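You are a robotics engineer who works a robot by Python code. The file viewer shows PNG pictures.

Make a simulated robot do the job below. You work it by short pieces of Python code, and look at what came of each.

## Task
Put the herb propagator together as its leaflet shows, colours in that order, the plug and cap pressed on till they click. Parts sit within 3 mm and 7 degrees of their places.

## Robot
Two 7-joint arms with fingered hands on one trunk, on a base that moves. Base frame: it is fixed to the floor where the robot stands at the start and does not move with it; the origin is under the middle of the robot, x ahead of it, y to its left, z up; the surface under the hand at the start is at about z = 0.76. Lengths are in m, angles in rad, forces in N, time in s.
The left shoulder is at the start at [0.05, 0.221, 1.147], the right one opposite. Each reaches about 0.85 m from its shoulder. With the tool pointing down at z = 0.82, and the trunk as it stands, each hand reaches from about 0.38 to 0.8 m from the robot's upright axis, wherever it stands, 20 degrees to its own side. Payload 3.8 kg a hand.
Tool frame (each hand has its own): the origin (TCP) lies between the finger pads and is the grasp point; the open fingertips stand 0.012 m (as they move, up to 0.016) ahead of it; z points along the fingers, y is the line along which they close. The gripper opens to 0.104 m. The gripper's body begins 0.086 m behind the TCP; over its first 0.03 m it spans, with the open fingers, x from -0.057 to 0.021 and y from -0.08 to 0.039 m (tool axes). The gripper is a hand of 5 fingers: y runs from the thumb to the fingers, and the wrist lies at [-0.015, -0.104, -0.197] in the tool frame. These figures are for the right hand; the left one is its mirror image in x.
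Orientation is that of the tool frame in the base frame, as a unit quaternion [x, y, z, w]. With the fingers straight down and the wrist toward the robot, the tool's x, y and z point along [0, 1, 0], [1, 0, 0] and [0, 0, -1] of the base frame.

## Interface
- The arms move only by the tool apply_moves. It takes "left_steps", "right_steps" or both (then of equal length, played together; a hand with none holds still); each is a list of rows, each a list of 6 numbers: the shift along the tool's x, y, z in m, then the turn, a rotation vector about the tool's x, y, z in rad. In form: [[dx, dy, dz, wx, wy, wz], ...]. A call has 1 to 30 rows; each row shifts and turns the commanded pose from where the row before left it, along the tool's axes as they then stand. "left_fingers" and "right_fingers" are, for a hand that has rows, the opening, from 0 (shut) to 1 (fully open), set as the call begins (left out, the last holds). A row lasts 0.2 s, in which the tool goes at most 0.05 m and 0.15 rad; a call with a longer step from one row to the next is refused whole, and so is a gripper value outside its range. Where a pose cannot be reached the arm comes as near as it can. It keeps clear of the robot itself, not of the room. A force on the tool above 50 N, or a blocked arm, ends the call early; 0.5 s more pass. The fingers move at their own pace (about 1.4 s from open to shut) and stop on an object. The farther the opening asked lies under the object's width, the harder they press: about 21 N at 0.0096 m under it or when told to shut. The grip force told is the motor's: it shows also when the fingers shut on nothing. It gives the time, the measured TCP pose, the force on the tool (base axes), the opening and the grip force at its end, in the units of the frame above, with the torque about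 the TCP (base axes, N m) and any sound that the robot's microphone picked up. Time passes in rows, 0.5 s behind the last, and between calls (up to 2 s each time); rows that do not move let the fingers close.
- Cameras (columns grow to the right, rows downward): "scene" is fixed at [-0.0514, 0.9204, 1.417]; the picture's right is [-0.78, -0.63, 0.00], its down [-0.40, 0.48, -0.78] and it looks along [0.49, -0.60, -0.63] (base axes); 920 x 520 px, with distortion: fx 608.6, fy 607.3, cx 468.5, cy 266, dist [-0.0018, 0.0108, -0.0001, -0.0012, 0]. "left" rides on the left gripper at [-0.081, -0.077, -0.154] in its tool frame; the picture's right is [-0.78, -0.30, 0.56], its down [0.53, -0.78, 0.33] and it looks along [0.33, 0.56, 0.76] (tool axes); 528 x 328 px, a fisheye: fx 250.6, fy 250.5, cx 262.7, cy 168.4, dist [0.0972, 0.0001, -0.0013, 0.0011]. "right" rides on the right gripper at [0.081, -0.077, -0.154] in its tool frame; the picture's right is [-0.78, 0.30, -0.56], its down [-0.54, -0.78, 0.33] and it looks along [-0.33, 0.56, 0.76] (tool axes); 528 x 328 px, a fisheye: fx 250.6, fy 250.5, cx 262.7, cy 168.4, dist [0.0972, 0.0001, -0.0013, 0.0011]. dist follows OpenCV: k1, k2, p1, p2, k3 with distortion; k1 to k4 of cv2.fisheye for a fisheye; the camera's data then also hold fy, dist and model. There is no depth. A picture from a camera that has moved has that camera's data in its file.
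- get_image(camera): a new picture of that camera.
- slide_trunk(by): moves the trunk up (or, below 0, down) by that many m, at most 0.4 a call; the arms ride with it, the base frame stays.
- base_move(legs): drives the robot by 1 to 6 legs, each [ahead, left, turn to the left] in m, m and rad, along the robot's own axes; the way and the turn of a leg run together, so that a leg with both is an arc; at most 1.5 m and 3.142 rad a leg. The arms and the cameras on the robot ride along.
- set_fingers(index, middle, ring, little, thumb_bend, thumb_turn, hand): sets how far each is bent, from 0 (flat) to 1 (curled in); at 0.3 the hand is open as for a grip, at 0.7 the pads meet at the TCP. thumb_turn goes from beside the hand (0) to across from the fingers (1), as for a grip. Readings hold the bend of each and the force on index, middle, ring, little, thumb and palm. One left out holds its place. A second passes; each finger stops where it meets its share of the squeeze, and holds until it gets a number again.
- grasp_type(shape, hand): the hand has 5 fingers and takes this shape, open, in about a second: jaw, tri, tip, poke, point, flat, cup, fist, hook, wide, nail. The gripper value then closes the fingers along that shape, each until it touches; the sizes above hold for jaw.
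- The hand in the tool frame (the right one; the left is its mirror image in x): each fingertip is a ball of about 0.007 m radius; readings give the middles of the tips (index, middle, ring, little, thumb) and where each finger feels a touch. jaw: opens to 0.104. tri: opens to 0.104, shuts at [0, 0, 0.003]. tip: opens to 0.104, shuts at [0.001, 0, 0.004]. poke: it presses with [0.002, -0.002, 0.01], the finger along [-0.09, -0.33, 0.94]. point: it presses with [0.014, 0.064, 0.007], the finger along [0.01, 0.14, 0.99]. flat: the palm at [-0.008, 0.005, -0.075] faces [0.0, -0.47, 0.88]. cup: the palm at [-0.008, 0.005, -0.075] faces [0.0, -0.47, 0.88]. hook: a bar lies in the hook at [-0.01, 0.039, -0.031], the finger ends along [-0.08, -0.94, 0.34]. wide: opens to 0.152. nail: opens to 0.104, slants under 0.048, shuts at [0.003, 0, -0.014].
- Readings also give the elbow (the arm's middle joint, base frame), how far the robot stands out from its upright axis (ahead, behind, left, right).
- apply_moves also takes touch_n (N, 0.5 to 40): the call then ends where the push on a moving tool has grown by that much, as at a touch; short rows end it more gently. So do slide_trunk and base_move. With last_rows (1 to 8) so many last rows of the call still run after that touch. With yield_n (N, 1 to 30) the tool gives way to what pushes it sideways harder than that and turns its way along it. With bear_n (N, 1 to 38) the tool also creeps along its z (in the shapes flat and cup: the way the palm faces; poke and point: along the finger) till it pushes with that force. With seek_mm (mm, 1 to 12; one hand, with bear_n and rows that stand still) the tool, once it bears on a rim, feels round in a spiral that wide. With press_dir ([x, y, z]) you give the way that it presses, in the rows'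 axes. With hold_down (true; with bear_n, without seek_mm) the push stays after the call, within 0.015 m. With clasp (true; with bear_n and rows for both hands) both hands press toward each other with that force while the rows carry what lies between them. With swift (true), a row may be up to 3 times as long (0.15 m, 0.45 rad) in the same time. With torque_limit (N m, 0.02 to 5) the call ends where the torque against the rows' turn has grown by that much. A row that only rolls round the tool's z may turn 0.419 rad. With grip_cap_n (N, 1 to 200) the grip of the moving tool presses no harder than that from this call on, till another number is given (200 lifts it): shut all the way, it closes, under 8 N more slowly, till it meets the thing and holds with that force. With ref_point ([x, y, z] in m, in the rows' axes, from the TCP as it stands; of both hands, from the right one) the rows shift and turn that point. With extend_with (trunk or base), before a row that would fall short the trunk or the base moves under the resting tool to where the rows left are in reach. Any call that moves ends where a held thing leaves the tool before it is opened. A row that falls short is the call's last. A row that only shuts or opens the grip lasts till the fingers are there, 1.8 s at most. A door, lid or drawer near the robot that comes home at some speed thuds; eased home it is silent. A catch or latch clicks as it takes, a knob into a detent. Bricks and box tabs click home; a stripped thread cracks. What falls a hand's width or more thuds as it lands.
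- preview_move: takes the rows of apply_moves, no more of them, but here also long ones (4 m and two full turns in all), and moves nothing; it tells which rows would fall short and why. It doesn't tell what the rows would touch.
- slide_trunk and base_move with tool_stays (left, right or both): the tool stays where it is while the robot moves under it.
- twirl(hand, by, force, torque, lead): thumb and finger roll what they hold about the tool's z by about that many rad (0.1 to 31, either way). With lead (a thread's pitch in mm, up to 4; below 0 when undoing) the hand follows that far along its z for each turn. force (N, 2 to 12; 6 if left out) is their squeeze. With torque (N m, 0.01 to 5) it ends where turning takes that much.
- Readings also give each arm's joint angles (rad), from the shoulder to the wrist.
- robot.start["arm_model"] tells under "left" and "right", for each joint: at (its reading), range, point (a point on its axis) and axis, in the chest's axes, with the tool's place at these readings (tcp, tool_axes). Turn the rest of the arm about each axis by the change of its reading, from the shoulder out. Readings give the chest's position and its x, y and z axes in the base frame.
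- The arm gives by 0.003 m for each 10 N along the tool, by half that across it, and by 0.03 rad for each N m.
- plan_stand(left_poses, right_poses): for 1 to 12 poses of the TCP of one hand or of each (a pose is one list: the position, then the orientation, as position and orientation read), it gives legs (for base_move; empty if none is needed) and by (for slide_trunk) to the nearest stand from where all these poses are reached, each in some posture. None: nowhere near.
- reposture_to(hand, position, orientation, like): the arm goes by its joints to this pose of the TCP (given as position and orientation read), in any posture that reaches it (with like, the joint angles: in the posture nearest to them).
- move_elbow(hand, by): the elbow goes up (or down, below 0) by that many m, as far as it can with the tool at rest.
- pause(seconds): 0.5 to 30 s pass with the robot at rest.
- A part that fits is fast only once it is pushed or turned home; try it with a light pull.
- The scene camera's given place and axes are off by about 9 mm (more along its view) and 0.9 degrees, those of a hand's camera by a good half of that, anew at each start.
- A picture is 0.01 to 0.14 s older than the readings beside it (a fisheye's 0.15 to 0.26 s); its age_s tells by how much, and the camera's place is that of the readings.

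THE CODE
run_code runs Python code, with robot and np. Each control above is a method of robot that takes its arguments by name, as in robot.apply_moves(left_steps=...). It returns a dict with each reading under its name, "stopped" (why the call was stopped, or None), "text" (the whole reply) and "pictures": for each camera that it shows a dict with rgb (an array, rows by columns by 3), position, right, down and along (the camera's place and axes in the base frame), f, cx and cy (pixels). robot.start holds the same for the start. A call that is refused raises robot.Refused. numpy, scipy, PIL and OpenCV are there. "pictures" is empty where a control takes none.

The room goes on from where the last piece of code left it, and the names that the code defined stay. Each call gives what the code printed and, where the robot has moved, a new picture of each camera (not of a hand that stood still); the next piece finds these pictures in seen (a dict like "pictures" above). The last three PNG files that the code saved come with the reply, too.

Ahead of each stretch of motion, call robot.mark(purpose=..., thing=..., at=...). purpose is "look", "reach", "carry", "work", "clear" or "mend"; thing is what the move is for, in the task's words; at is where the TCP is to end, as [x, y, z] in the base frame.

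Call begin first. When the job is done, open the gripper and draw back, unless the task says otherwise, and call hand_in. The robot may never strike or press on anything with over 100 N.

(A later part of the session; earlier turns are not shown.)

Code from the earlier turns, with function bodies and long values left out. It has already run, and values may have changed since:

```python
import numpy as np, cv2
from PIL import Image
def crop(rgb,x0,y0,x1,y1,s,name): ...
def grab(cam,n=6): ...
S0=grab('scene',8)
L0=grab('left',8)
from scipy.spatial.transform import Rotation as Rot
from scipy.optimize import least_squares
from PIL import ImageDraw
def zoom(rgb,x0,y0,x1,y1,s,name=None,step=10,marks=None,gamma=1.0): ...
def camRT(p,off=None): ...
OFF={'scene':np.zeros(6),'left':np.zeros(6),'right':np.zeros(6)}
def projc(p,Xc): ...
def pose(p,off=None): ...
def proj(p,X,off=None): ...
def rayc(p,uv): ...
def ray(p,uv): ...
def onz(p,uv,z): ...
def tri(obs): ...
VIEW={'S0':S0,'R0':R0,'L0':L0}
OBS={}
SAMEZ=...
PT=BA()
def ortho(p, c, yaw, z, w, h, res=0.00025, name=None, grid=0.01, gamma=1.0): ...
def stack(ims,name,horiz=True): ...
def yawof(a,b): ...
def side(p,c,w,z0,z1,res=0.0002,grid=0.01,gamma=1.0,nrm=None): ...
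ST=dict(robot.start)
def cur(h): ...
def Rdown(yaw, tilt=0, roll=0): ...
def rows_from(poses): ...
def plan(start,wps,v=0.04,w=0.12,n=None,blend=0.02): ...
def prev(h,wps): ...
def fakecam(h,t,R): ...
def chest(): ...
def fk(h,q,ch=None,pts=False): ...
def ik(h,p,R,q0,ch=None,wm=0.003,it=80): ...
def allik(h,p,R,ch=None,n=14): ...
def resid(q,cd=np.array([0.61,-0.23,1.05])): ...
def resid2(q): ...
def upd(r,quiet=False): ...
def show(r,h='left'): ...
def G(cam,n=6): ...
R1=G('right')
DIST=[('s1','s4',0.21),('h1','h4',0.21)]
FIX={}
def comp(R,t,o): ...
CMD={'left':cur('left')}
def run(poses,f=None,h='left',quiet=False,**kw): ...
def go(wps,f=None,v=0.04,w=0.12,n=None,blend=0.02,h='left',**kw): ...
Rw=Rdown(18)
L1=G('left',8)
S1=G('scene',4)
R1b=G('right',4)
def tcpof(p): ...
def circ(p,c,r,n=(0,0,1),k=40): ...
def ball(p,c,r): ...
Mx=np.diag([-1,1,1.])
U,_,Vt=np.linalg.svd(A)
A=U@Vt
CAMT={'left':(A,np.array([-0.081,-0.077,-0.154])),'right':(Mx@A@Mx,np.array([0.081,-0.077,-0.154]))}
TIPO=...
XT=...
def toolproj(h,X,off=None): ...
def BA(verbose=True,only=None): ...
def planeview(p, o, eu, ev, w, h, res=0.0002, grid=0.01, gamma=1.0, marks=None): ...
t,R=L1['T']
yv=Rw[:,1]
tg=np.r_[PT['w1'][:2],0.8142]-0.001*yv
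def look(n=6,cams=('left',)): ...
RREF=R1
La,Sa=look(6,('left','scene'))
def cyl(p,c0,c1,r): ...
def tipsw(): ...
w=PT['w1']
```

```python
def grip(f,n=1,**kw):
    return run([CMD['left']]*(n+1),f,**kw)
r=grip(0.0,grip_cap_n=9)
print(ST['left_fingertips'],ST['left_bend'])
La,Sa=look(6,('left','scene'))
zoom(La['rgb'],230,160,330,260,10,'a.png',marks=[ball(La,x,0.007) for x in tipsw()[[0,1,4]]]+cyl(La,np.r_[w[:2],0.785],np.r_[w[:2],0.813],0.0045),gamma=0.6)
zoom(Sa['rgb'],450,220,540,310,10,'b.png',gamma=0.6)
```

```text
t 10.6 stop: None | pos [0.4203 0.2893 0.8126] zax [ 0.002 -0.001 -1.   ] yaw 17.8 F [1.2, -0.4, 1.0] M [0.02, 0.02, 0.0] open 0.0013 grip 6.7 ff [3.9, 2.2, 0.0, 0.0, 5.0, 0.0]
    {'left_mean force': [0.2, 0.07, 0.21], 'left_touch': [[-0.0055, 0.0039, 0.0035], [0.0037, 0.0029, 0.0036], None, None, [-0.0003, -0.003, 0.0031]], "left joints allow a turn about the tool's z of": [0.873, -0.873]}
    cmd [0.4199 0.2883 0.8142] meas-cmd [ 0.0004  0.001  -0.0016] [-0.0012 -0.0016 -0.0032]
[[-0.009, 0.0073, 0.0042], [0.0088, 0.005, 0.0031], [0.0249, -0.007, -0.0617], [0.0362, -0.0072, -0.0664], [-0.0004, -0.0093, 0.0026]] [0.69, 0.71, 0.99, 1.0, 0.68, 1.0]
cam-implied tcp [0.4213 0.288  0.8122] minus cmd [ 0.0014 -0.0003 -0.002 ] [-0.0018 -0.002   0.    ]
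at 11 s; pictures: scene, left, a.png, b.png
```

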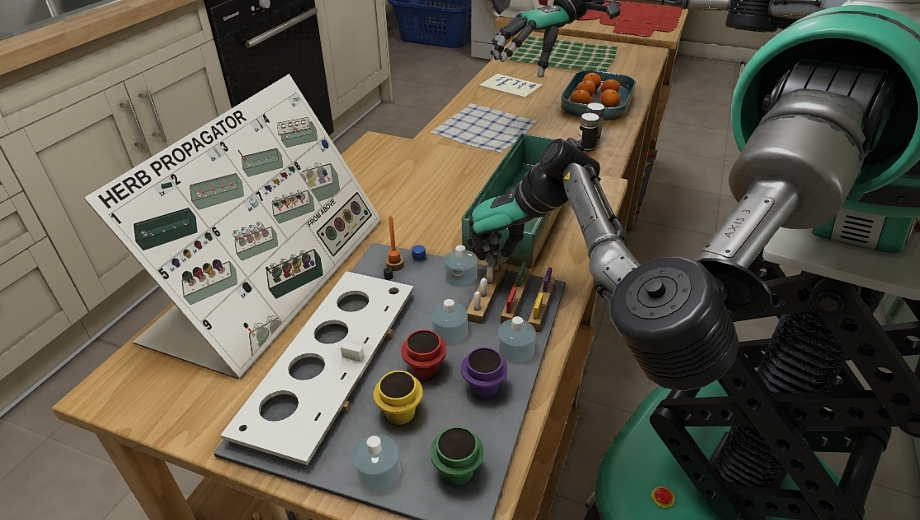

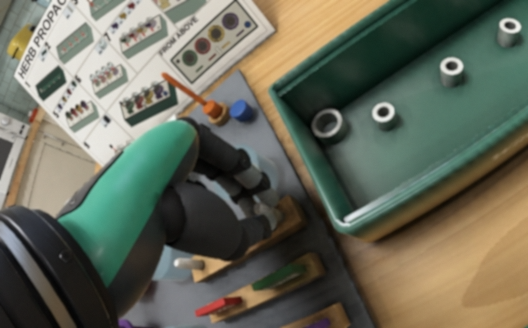

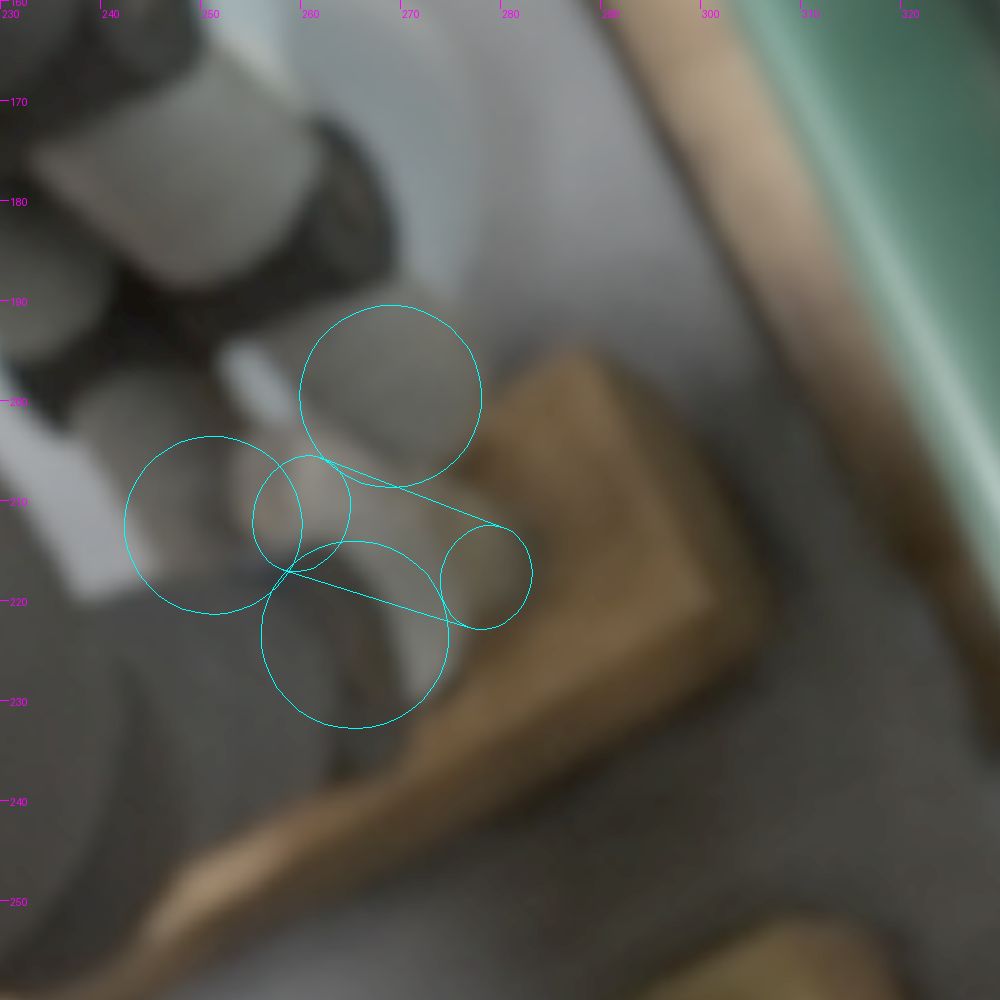

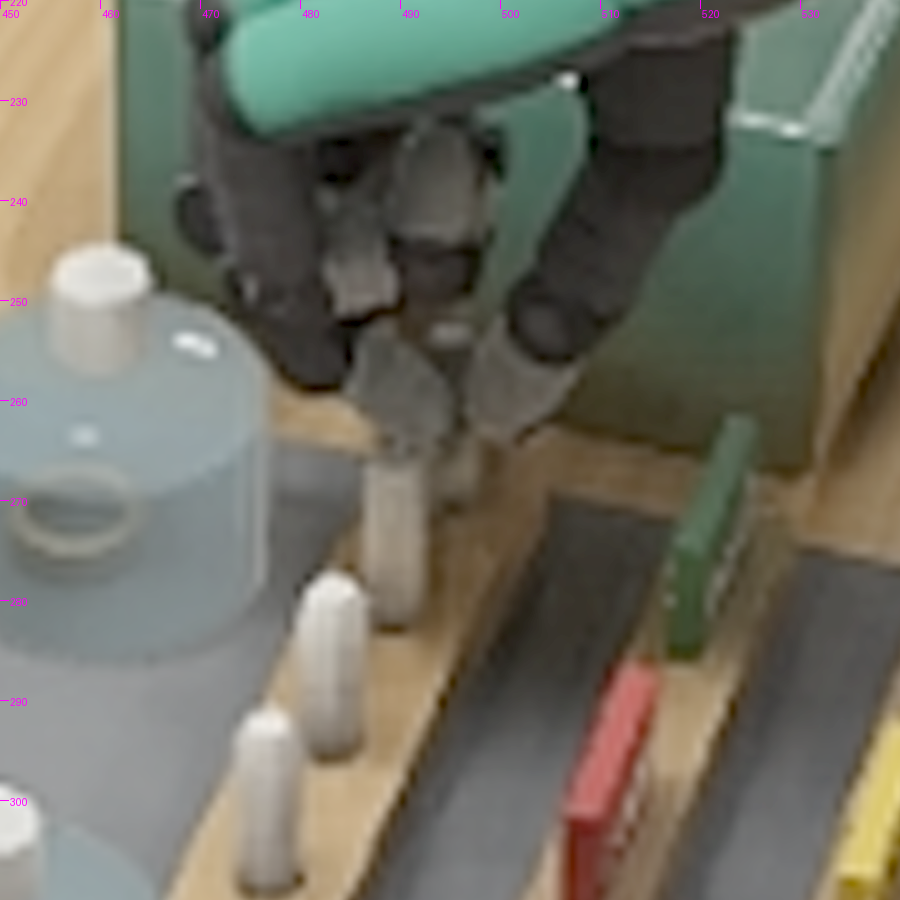

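```python
p0=CMD['left'][0].copy()
offw=Rw@np.array([-0.0012,0.0015,0])
h=np.r_[PT['s4'][:2],0.839]-offw
robot.mark(purpose='carry',thing='wick',at=[float(h[0]),float(h[1]),0.814])
def cat(*segs):
    out=list(segs[0])
    for s in segs[1:]: out+=list(s[1:])
    return out
def lin(a,pts):  # explicit rows
    return [a]+[(np.array(p,float),a[1]) for p in pts]
def up(p,z): return np.r_[p[:2],z]
a=lin(CMD['left'],[p0+[0,0,0.005],p0+[0,0,0.014],p0+[0,0,0.028]])
b=plan(a[-1],[(up(p0,0.905),Rw),(up(h,0.905),Rw),(h,Rw)],v=0.035,blend=0.025)
r=run(cat(a,b))
print(ST['left_fingertips'],ST['left_joint angles'])
La,Sa,Ra=look(6,('left','scene','right'))
def wickmarks(p,tip=0.047):
    t,R=CMD['left']; c=t+offw
    return cyl(p,c-[0,0,tip-0.004],c+[0,0,0.0],0.0047)+[proj(p,c-[0,0,tip])]
zoom(La['rgb'],240,170,340,270,9,'a.png',marks=wickmarks(La)+[circ(La,PT['s4'],0.0095)],gamma=0.6)
zoom(Ra['rgb'],20,90,140,210,8,'b.png',marks=wickmarks(Ra)+[circ(Ra,PT['s4'],0.0095)],gamma=0.7)
zoom(Sa['rgb'],490,110,570,190,11,'c.png',marks=wickmarks(Sa)+[circ(Sa,PT['s4'],0.0095)],gamma=0.7)
```

```text
t 14.8 stop: None | pos [ 0.5528 -0.0121  0.8376] zax [ 0.002 -0.001 -1.   ] yaw 17.8 F [-0.2, -0.3, 0.3] M [-0.01, -0.02, -0.01] open 0.0 grip 9.1 ff [6.6, 5.1, 0.1, 0.1, 6.8, 0.0]
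    {'left_touch': [[-0.0047, 0.0051, 0.0039], [0.0041, 0.0013, 0.0041], None, None, [0.0, -0.0018, 0.0027]], "left joints allow a turn about the tool's z of": [2.618, -0.698]}
    cmd [ 0.5528 -0.0117  0.839 ] meas-cmd [-0.     -0.0004 -0.0014] [-0.0012 -0.0016 -0.0032]
[[-0.0084, 0.0072, 0.0052], [0.0087, 0.0035, 0.0037], [0.0251, -0.0055, -0.0658], [0.0362, -0.0051, -0.0709], [-0.0001, -0.0082, 0.0009]] [1.0, 0.171, -1.059, 1.555, 0.195, -1.684, 1.281]
cam-implied tcp [ 0.5536 -0.0132  0.8378] minus cmd [ 0.0008 -0.0015 -0.0012] [-0.0029  0.0005 -0.0016]
at 15 s; pictures: scene, left, a.png, b.png, c.png
```

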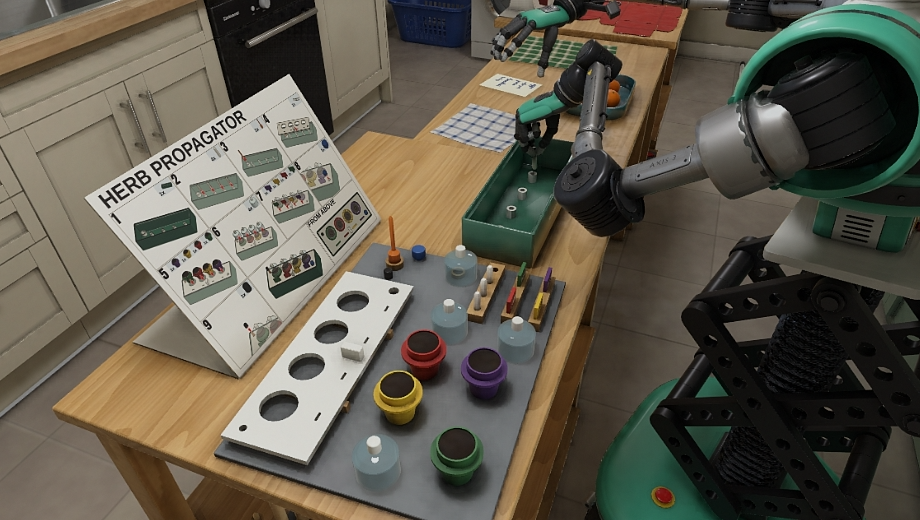

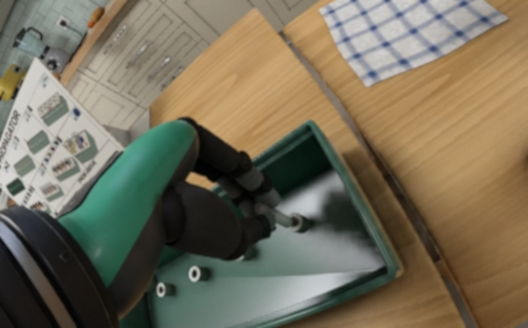

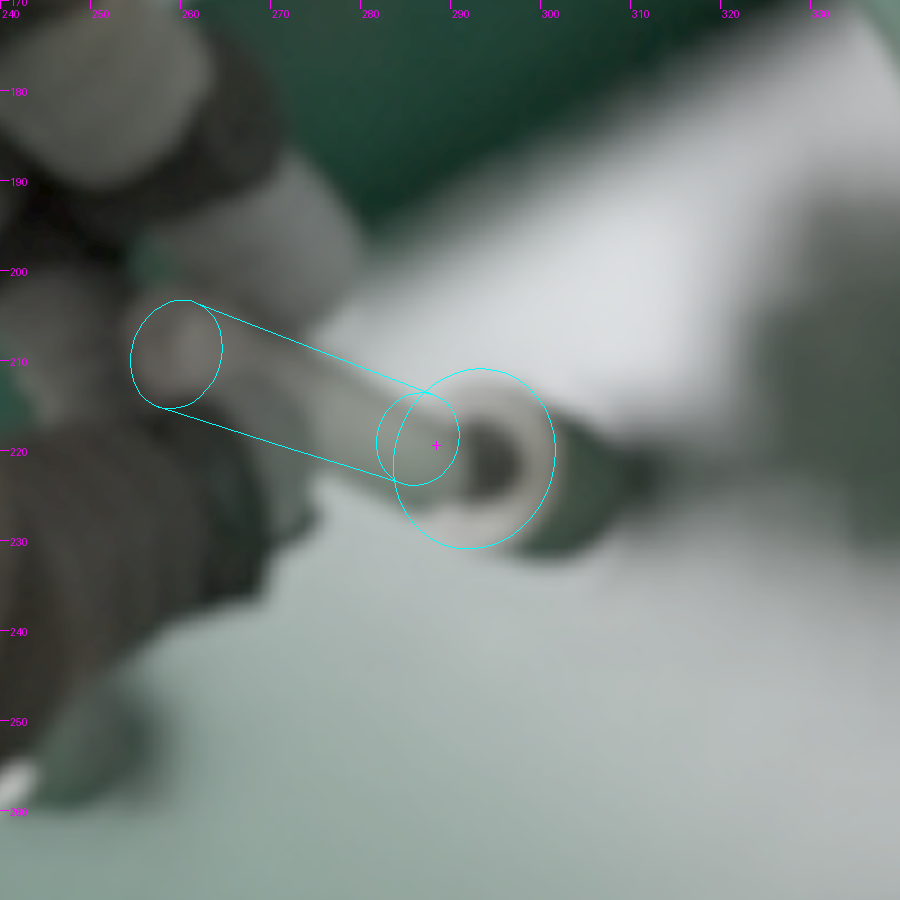

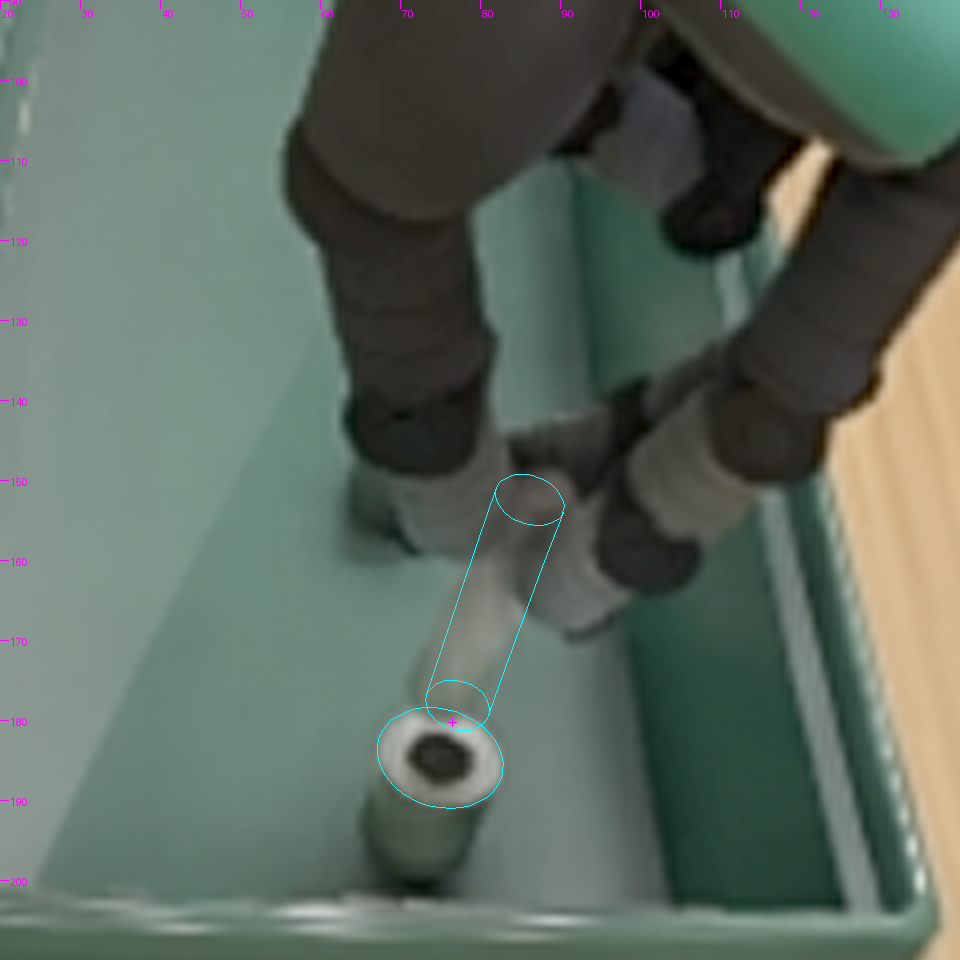

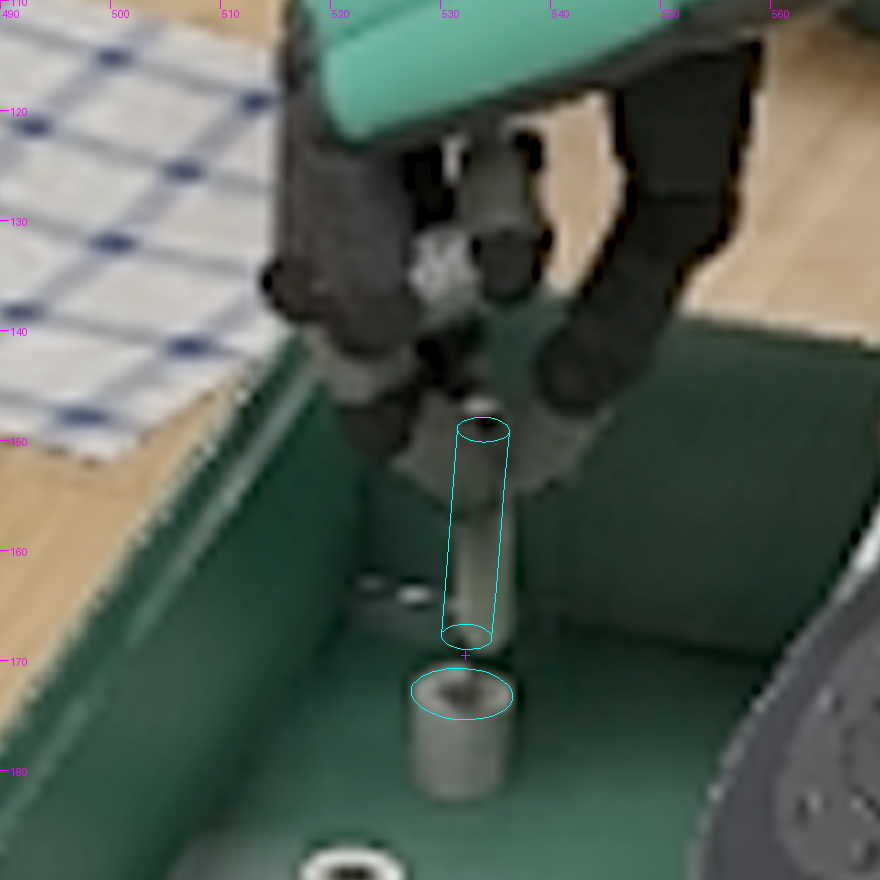

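```python
def sidev(p,c,w=0.04,z0=-0.015,z1=0.06,res=0.0001,grid=0.005,enh=True):
    R,t=pose(p); n=np.array([c[0]-t[0],c[1]-t[1],0]); n/=np.linalg.norm(n); e=np.array([n[1],-n[0],0])
    nu,nv=int(w/res),int((z1-z0)/res)
    U,V=np.meshgrid((np.arange(nu)-nu/2)*res,z1-np.arange(nv)*res)
    X=np.array(c)+U[...,None]*e+V[...,None]*np.array([0,0,1.])
    uv=proj(p,X.reshape(-1,3)).reshape(nv,nu,2).astype(np.float32)
    im=cv2.remap(p['rgb'].astype(np.float32),uv[...,0],uv[...,1],cv2.INTER_CUBIC)
    if enh:
        lo,hi=np.percentile(im,1),np.percentile(im,99); im=255*np.clip((im-lo)/(hi-lo),0,1)**0.75
    im=Image.fromarray(np.clip(im,0,255).astype(np.uint8)); d=ImageDraw.Draw(im)
    for k in range(-int(w/2/grid),int(w/2/grid)+1):
        u=nu/2+k*grid/res; d.text((u+2,0),'%g'%round(k*grid*1000),fill=(255,0,255))
        for j in range(int(np.ceil(z0/grid)),int(z1/grid)+1):
            v=(z1-j*grid)/res; q=2 if k==0 else 1; d.ellipse([u-q,v-q,u+q,v+q],fill=(255,0,255))
    for j in range(int(np.ceil(z0/grid)),int(z1/grid)+1): d.text((2,(z1-j*grid)/res-4),'%g'%round(j*grid*1000),fill=(255,0,255))
    d.text((nu/2-30,nv-12),p['cam']+' e=(%.2f,%.2f)'%(e[0],e[1]),fill=(0,255,255))
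    return im
def sides(ps,c,name='a.png',**kw): return stack([sidev(p,c,**kw) for p in ps],name)
def sidept(p,c,u,z):
    R,t=pose(p); n=np.array([c[0]-t[0],c[1]-t[1],0]); n/=np.linalg.norm(n); e=np.array([n[1],-n[0],0])
    return proj(p,np.array(c)+u*1e-3*e+np.array([0,0,z*1e-3]))
sides([La,Ra,Sa],PT['s4'],z1=0.065)
```

```text
at 15 s; pictures: a.png
```

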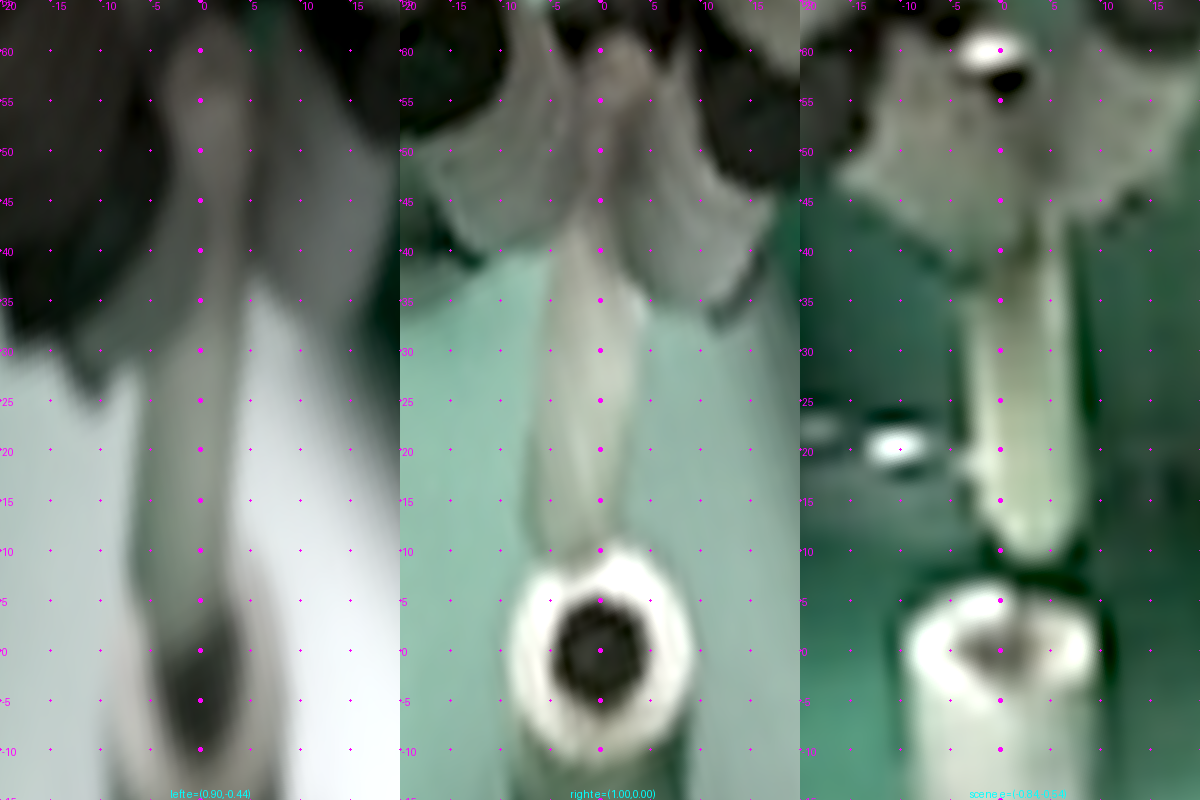

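```python
def rot_between(u,v):
    u=np.array(u,float)/np.linalg.norm(u); v=np.array(v,float)/np.linalg.norm(v); c=np.cross(u,v); s=np.linalg.norm(c)
    return np.eye(3) if s<1e-9 else Rot.from_rotvec(c/s*np.arctan2(s,u@v)).as_matrix()
def align(a,u,b):
    # move so that the held point a goes to b and the held direction u becomes vertical
    t,R=CMD['left']; Q=rot_between(u,[0,0,1]); return np.array(b)+Q@(t-np.array(a)),Q@R
s=PT['s4']
t1,R1_=align(s+[-0.0028,-0.0020,0.012],[0.096,0.03,1],s+[0,0,0.010])
print(t1,R1_[:,2])
robot.mark(purpose='carry',thing='wick',at=(t1-[0,0,0.024]).tolist())
a=plan(CMD['left'],[(t1,R1_)],n=2)
b=lin(a[-1],[t1-[0,0,d] for d in np.arange(0.004,0.029,0.004)])
r=run(cat(a,b),touch_n=3)
print(r['text'][:200]); print(ST['left_fingertips'])
La,Sa,Ra=look(6,('left','scene','right'))
sides([La,Ra,Sa],PT['s4'],z0=-0.025,z1=0.05)
zoom(Ra['rgb'],20,110,150,220,8,'b.png',gamma=0.7)
```

```text
[ 0.5515 -0.011   0.837 ] [ 0.0955  0.0298 -0.995 ]
t 17.1 stop: None | pos [ 0.5522 -0.0121  0.8073] zax [ 0.098  0.03  -0.995] yaw 18.0 F [0.8, -0.6, 0.3] M [-0.01, -0.01, 0.02] open 0.0 grip 6.6 ff [6.5, 4.2, 0.1, 0.0, 4.6, 0.0]
    {'left_touch': [[-0.0049, 0.0046, 0.0041], [0.0038, 0.003, 0.0018], None, None, [-0.0003, -0.0022, 0.0029]], "left joints allow a turn about the tool's z of": [2.793, -1.047]}
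    cmd [ 0.5515 -0.011   0.809 ] meas-cmd [ 0.0007 -0.0011 -0.0017] [ 0.     -0.0027  0.    ]
t: 17.1
left_position: [0.5522, -0.0121, 0.8073]
left_orientation: [0.587, 0.808, 0.041, 0.031]
left_contact_force: [0.8, -0.6, 0.3]
left_moment: [-0.01, -0.01, 0.02]
left_opening: 0.0
left_grip_force
[[-0.0084, 0.0072, 0.0052], [0.0087, 0.0035, 0.0037], [0.0251, -0.0055, -0.0658], [0.0362, -0.0051, -0.0709], [0.0009, -0.0082, 0.0027]]
cam-implied tcp [ 0.5521 -0.0112  0.8082] minus cmd [ 0.0006 -0.0002 -0.0008] [-0.0015 -0.0012 -0.0018]
at 17 s; pictures: scene, left, a.png, b.png
```

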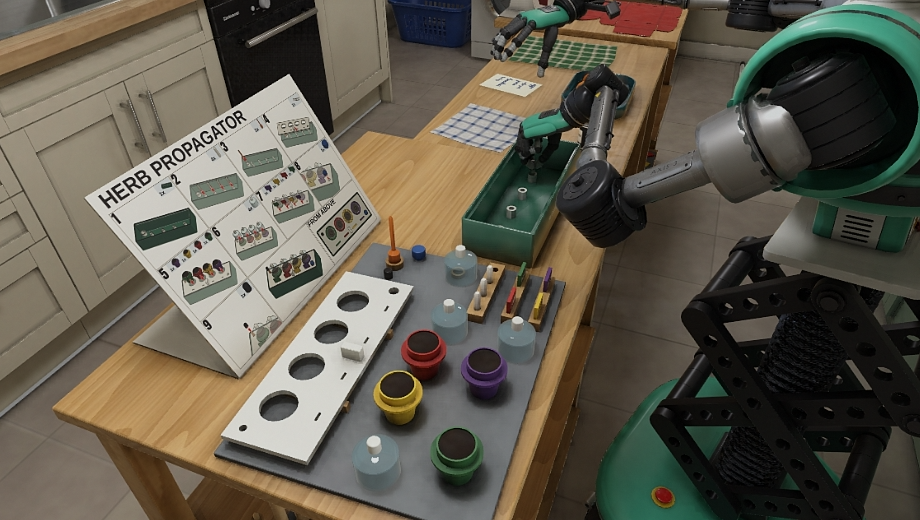

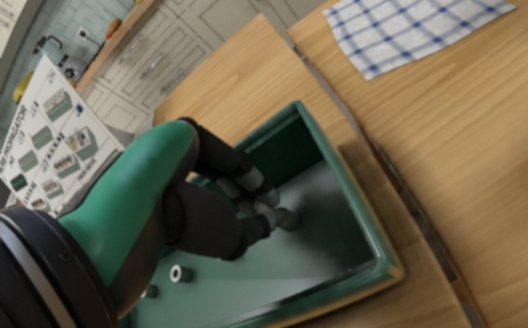

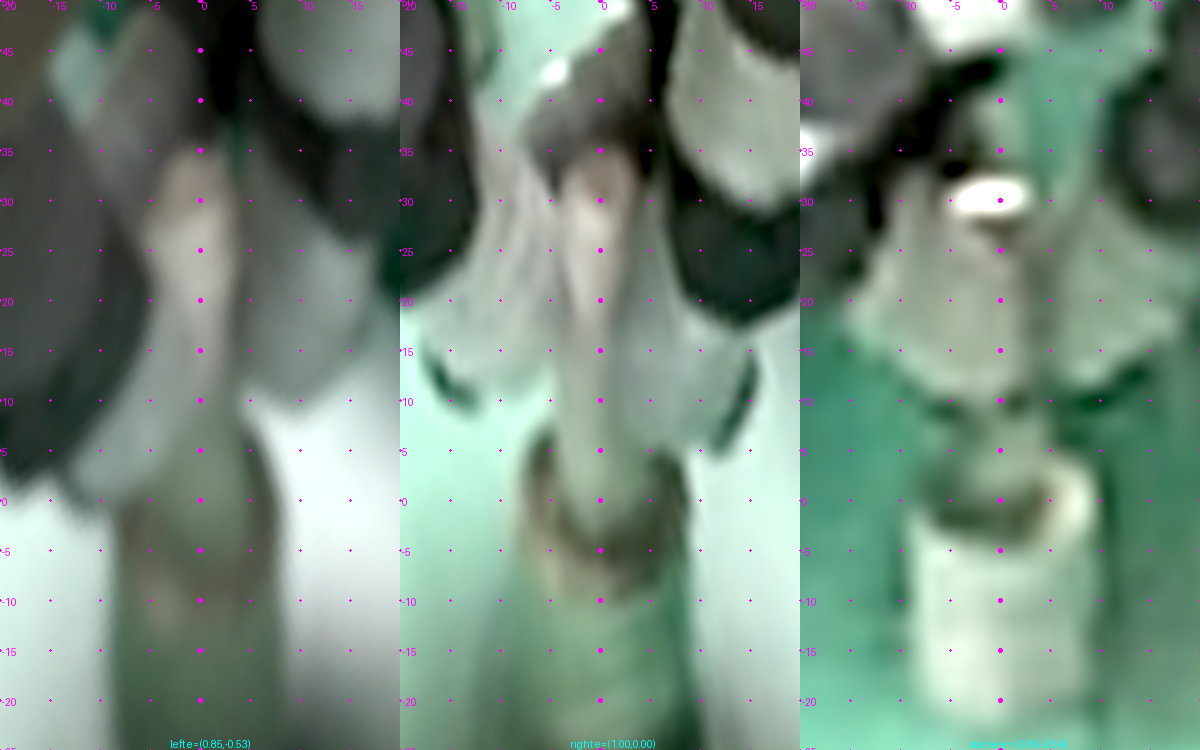

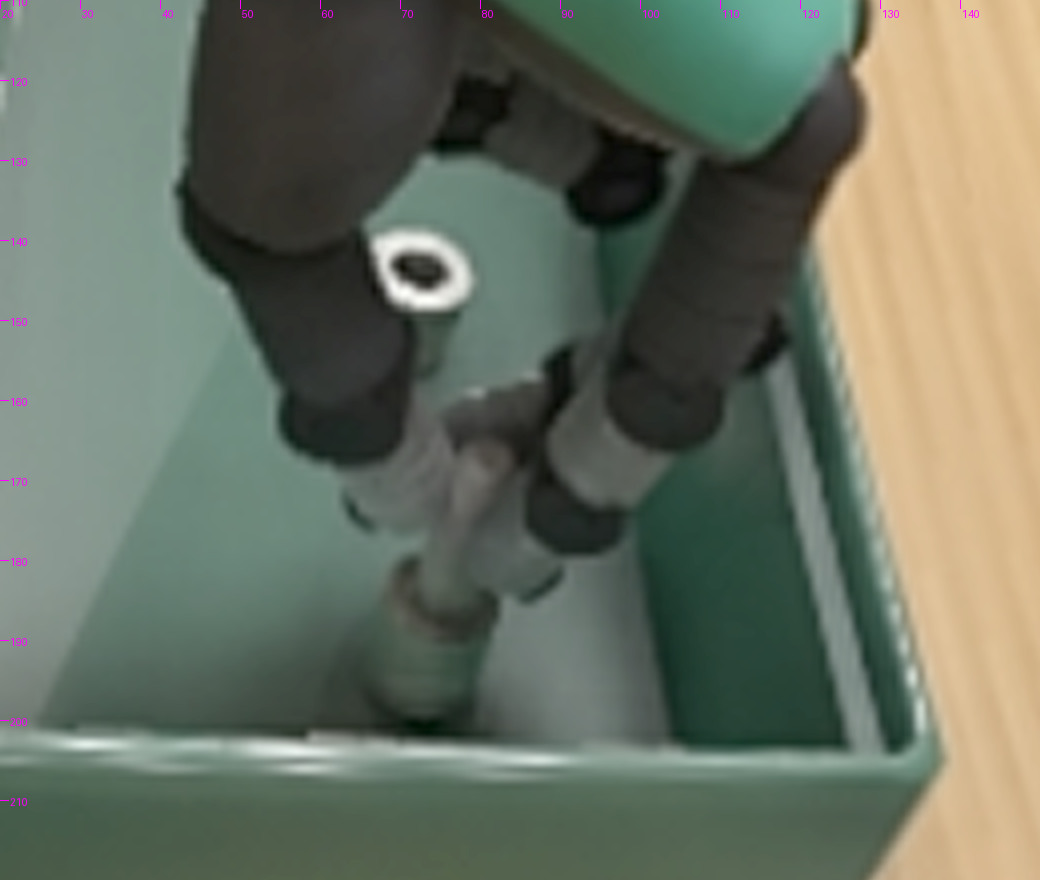

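```python
CMD['left']=(CMD['left'][0]+[0.0005,0,-0.0012],CMD['left'][1])
Rw6=Rdown(18,6)
def wick_release():
    p0=CMD['left'][0].copy()
    robot.mark(purpose='clear',thing='wick',at=(p0+[0,0,0.03]).tolist())
    return run(lin(CMD['left'],[p0,p0+[0,0,0.005],p0+[0,0,0.016],p0+[0,0,0.034]]),f=0.125)
def wick_reach(n):
    tg=np.r_[PT[n][:2],0.8128]-Rw6@np.array([-0.0007,0.0012,0.003])*[1,1,0]
    robot.mark(purpose='reach',thing='wick',at=tg.tolist())
    a=plan(CMD['left'],[(up(CMD['left'][0],0.875),Rw6),(up(tg,0.875),Rw6),(up(tg,0.835),Rw6)],v=0.04,blend=0.02)
    b=lin(a[-1],[up(tg,0.824),up(tg,0.816),tg])
    return run(cat(a,b),f=0.165)
wick_release()
wick_reach('w2')
La,Sa,Ra=look(4,('left','scene','right'))
w=PT['w2']
zoom(La['rgb'],230,160,330,260,8,'a.png',marks=[ball(La,x,0.007) for x in tipsw()[[0,1,4]]]+cyl(La,np.r_[w[:2],0.785],np.r_[w[:2],0.813],0.0045),gamma=0.6)
sides([Ra,Sa],PT['s4'],'b.png',z0=-0.025,z1=0.05)
```

```text
t 19.2 stop: None | pos [ 0.5525 -0.0108  0.8431] zax [ 0.098  0.03  -0.995] yaw 18.0 F [-0.4, 0.5, -0.2] M [0.03, 0.01, -0.01] open 0.012 grip 0.1 ff [0.1, 0.1, 0.1, 0.1, 0.0, 0.0]
    {"left joints allow a turn about the tool's z of": [2.967, -0.698]}
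    cmd [ 0.552  -0.011   0.8418] meas-cmd [0.0005 0.0002 0.0013] [ 0.     -0.0027  0.    ]
t 22.6 stop: None | pos [0.4066 0.3201 0.8124] zax [ 0.098  0.03  -0.995] yaw 18.0 F [0.2, -0.2, 0.0] M [0.03, -0.04, 0.0] open 0.0156 grip 0.1 ff [0.1, 0.0, 0.0, 0.0, 0.0, 0.0]
    {"left joints allow a turn about the tool's z of": [6.109, -1.047]}
    cmd [0.4071 0.3196 0.8128] meas-cmd [-0.0005  0.0005 -0.0004] [-0.0025  0.0012 -0.    ]
cam-implied tcp [0.4077 0.3196 0.8137] minus cmd [ 0.0006 -0.      0.0009] [-0.005   0.0032  0.0007]
at 23 s; pictures: scene, left, a.png, b.png
```

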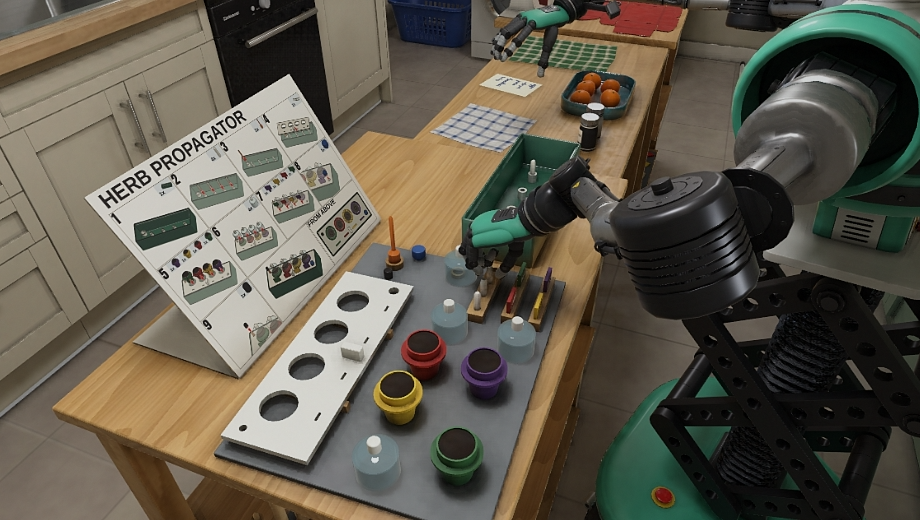

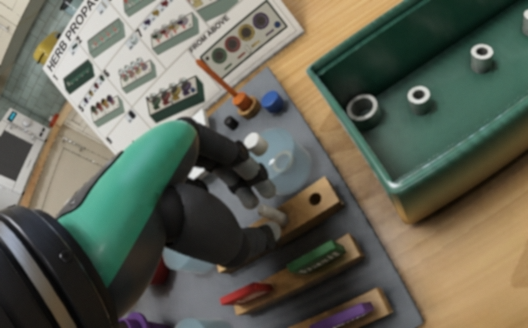

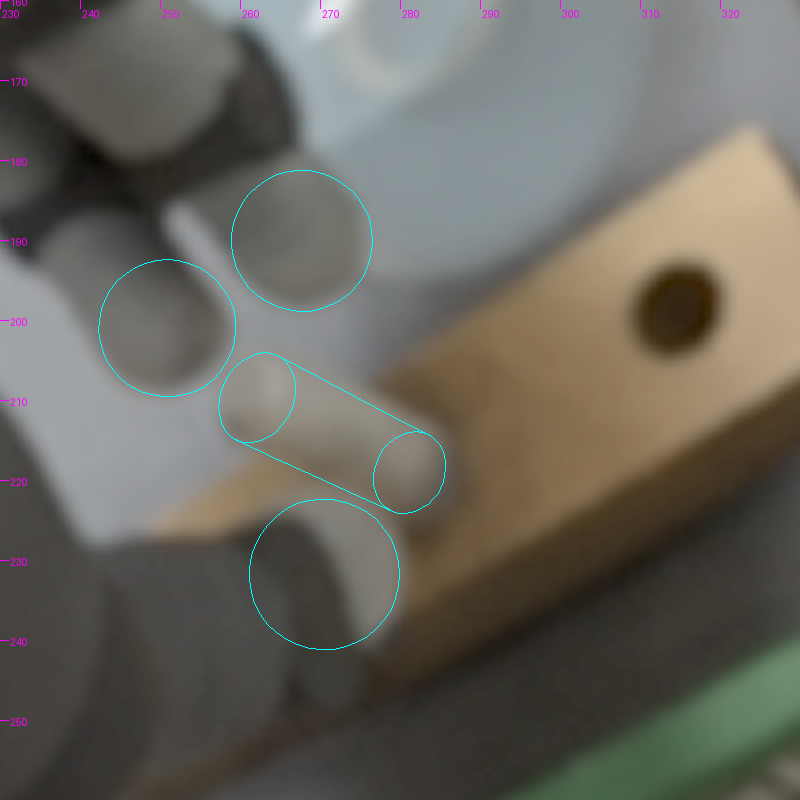

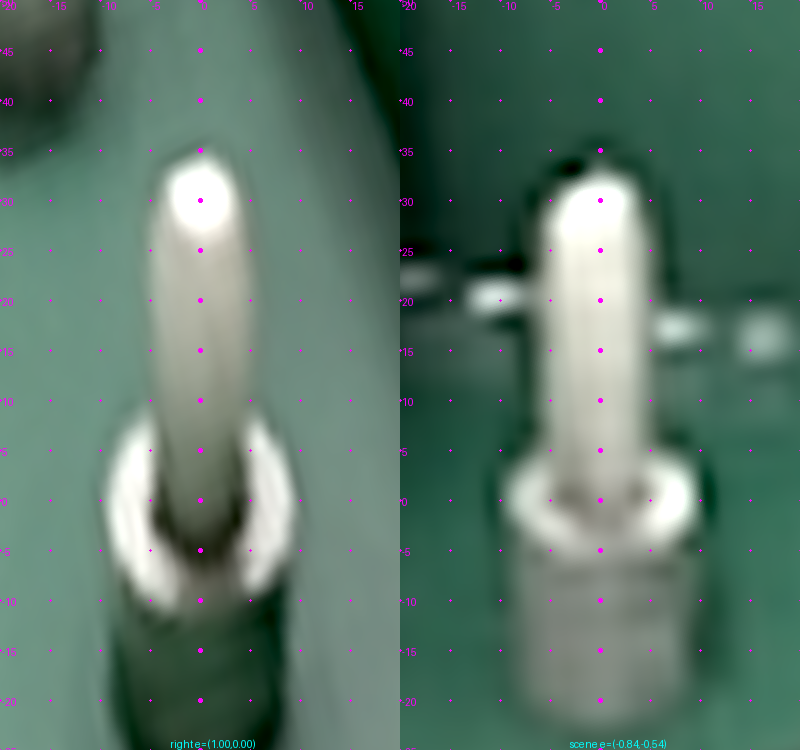

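```python
def wick_carry(s):
    r=grip(0.0,grip_cap_n=9)
    tc=np.array([x for x in ST['left_touch'] if x is not None]); print('touch',tc)
    p0=CMD['left'][0].copy()
    h=np.r_[PT[s][:2],0.8365]-Rw6@np.array([-0.0012,0.0015,0.003])*[1,1,0]
    robot.mark(purpose='carry',thing='wick',at=[float(h[0]),float(h[1]),0.809])
    a=lin(CMD['left'],[p0+[0,0,0.005],p0+[0,0,0.014],p0+[0,0,0.028]])
    b=plan(a[-1],[(up(p0,0.905),Rw6),(up(h,0.905),Rw6),(h,Rw6)],v=0.035,blend=0.025)
    run(cat(a,b))
    ps=look(5,('left','right','scene'))
    sides(ps,PT[s],z1=0.065); return ps
ps=wick_carry('s3')
```

```text
t 23.7 stop: None | pos [0.4065 0.3201 0.8125] zax [ 0.098  0.03  -0.995] yaw 18.0 F [-0.4, 0.2, 0.7] M [0.0, -0.01, 0.02] open 0.0001 grip 6.5 ff [5.8, 4.5, 0.0, 0.0, 7.6, 0.1]
    {'left_mean force': [-0.08, -0.13, 0.13], 'left_touch': [[-0.0048, 0.0027, 0.0034], [0.0058, 0.003, 0.003], None, None, [-0.0001, -0.0038, 0.0033]], "left joints allow a turn about the tool's z of": [6.109, -1.047]}
    cmd [0.4071 0.3196 0.8128] meas-cmd [-0.0006  0.0005 -0.0003] [-0.0025  0.0012 -0.    ]
touch [[-0.0048  0.0027  0.0034]
 [ 0.0058  0.003   0.003 ]
 [-0.0001 -0.0038  0.0033]]
t 27.7 stop: None | pos [0.5302 0.0545 0.8371] zax [ 0.095  0.029 -0.995] yaw 18.0 F [-0.3, -0.1, -0.2] M [0.01, -0.01, -0.01] open 0.0014 grip 8.8 ff [5.4, 8.5, 0.0, 0.0, 6.7, 0.0]
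    {'left_touch': [[-0.0029, 0.0029, 0.0041], [0.005, 0.0057, 0.0035], None, None, [-0.0001, 0.0003, 0.0032]], "left joints allow a turn about the tool's z of": [4.014, -0.524]}
    cmd [0.5304 0.0543 0.8365] meas-cmd [-0.0002  0.0002  0.0006] [-0.0029  0.004  -0.    ]
cam-implied tcp [0.5305 0.0545 0.8367] minus cmd [0.0001 0.0002 0.0002] [-0.003  -0.0001 -0.0003]
at 28 s; pictures: scene, left, a.png
```

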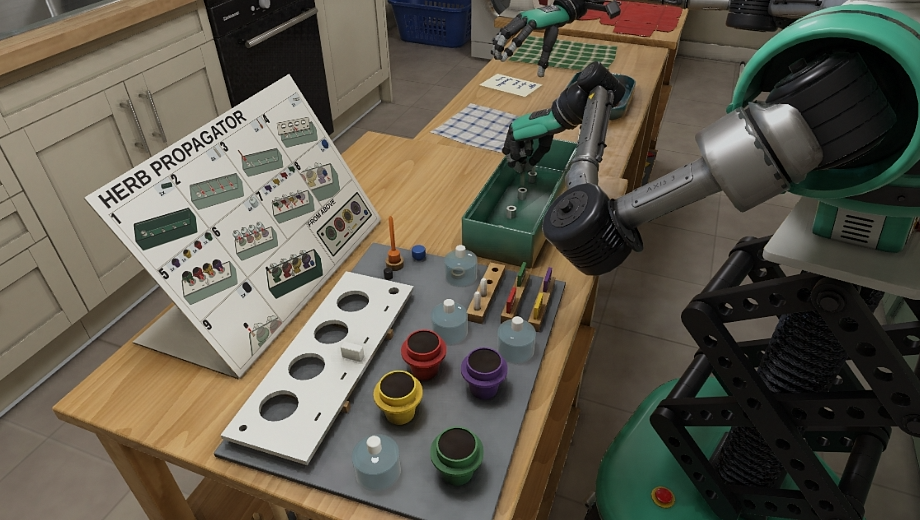

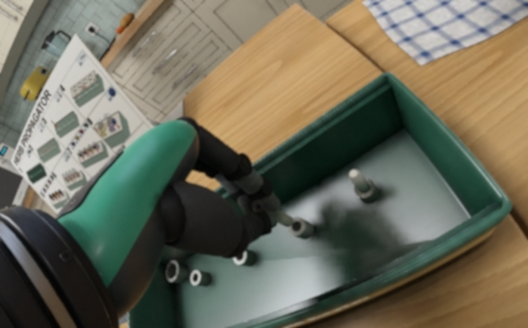

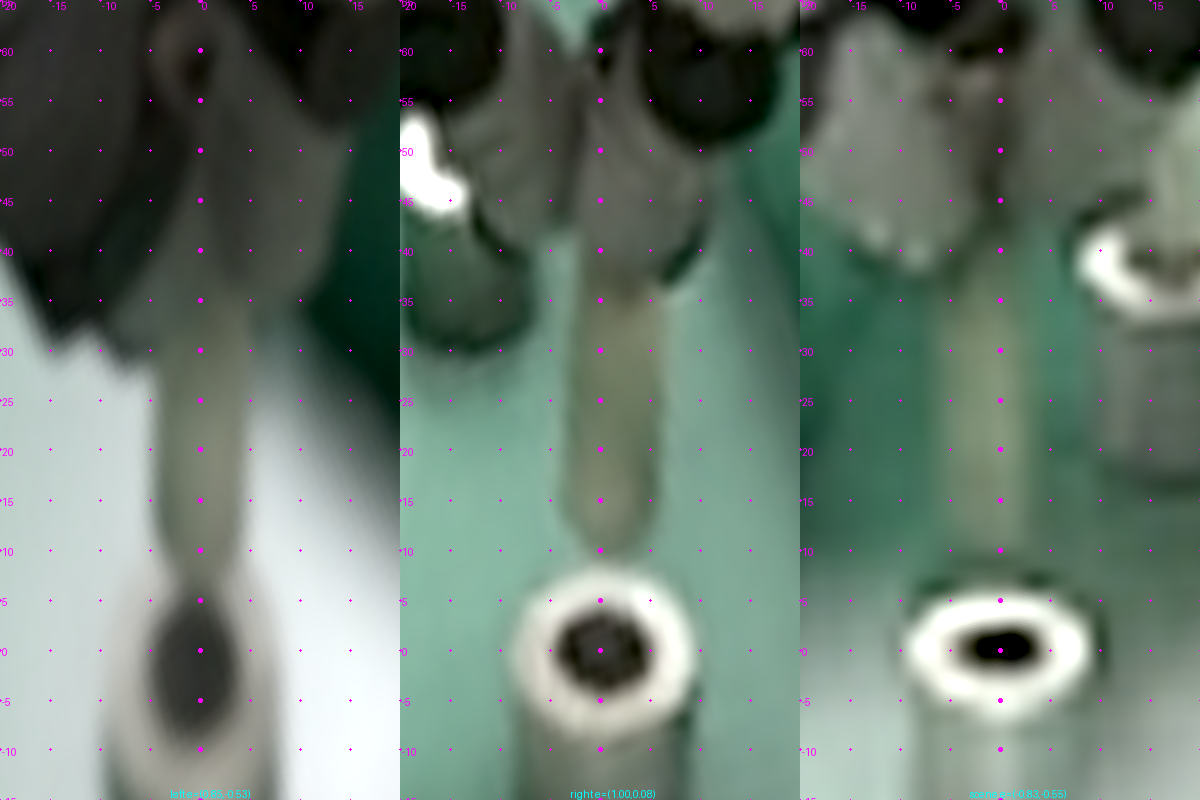

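```python
def wick_insert(sn,d15,slope):
    s=PT[sn]
    t1,R1_=align(s+[d15[0]*1e-3,d15[1]*1e-3,0.015],[slope[0],slope[1],1],s+[0,0,0.013])
    robot.mark(purpose='carry',thing='wick',at=up(t1,0.8085).tolist())
    a=plan(CMD['left'],[(t1,R1_)],n=1)
    b=lin(a[-1],[up(t1,z) for z in np.linspace(t1[2],0.8085,7)[1:]])
    r=run(cat(a,b),touch_n=3)
    ps=look(4,('left','right','scene'))
    sides(ps,s,z0=-0.025,z1=0.05); return r
r=wick_insert('s3',(0.6,0.4),(0.045,0.005))
```

```text
t 29.8 stop: stopped in row 7 (left hand): the force on the tool changed by as much as was asked; the commanded pose now lies on the row's line, as far along as the tool got | pos [0.5286 0.0537 0.8111] zax [ 0.148  0.033 -0.989] yaw 17.9 F [-1.2, -1.5, -2.1] M [-0.04, -0.03, -0.03] open 0.0 grip 6.6 ff [4.5, 5.2, 0.0, 0.0, 4.8, 0.0]
    {'left_touch': [[-0.0057, 0.0034, 0.0099], [0.0051, 0.0065, 0.0034], None, None, [-0.001, 0.0004, 0.0023]], "left joints allow a turn about the tool's z of": [4.189, -0.698], 'stopped in row 7 (left hand)': "the force on the tool changed by as much as was asked; the commanded pose now lies on the row's line, as far along as the tool got"}
    cmd [0.5286 0.0537 0.8111] meas-cmd [0. 0. 0.] [0. 0. 0.]
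cam-implied tcp [0.5289 0.0528 0.8101] minus cmd [ 0.0003 -0.0009 -0.001 ] [0.0015 0.0028 0.0011]
at 30 s; pictures: scene, left, a.png
```

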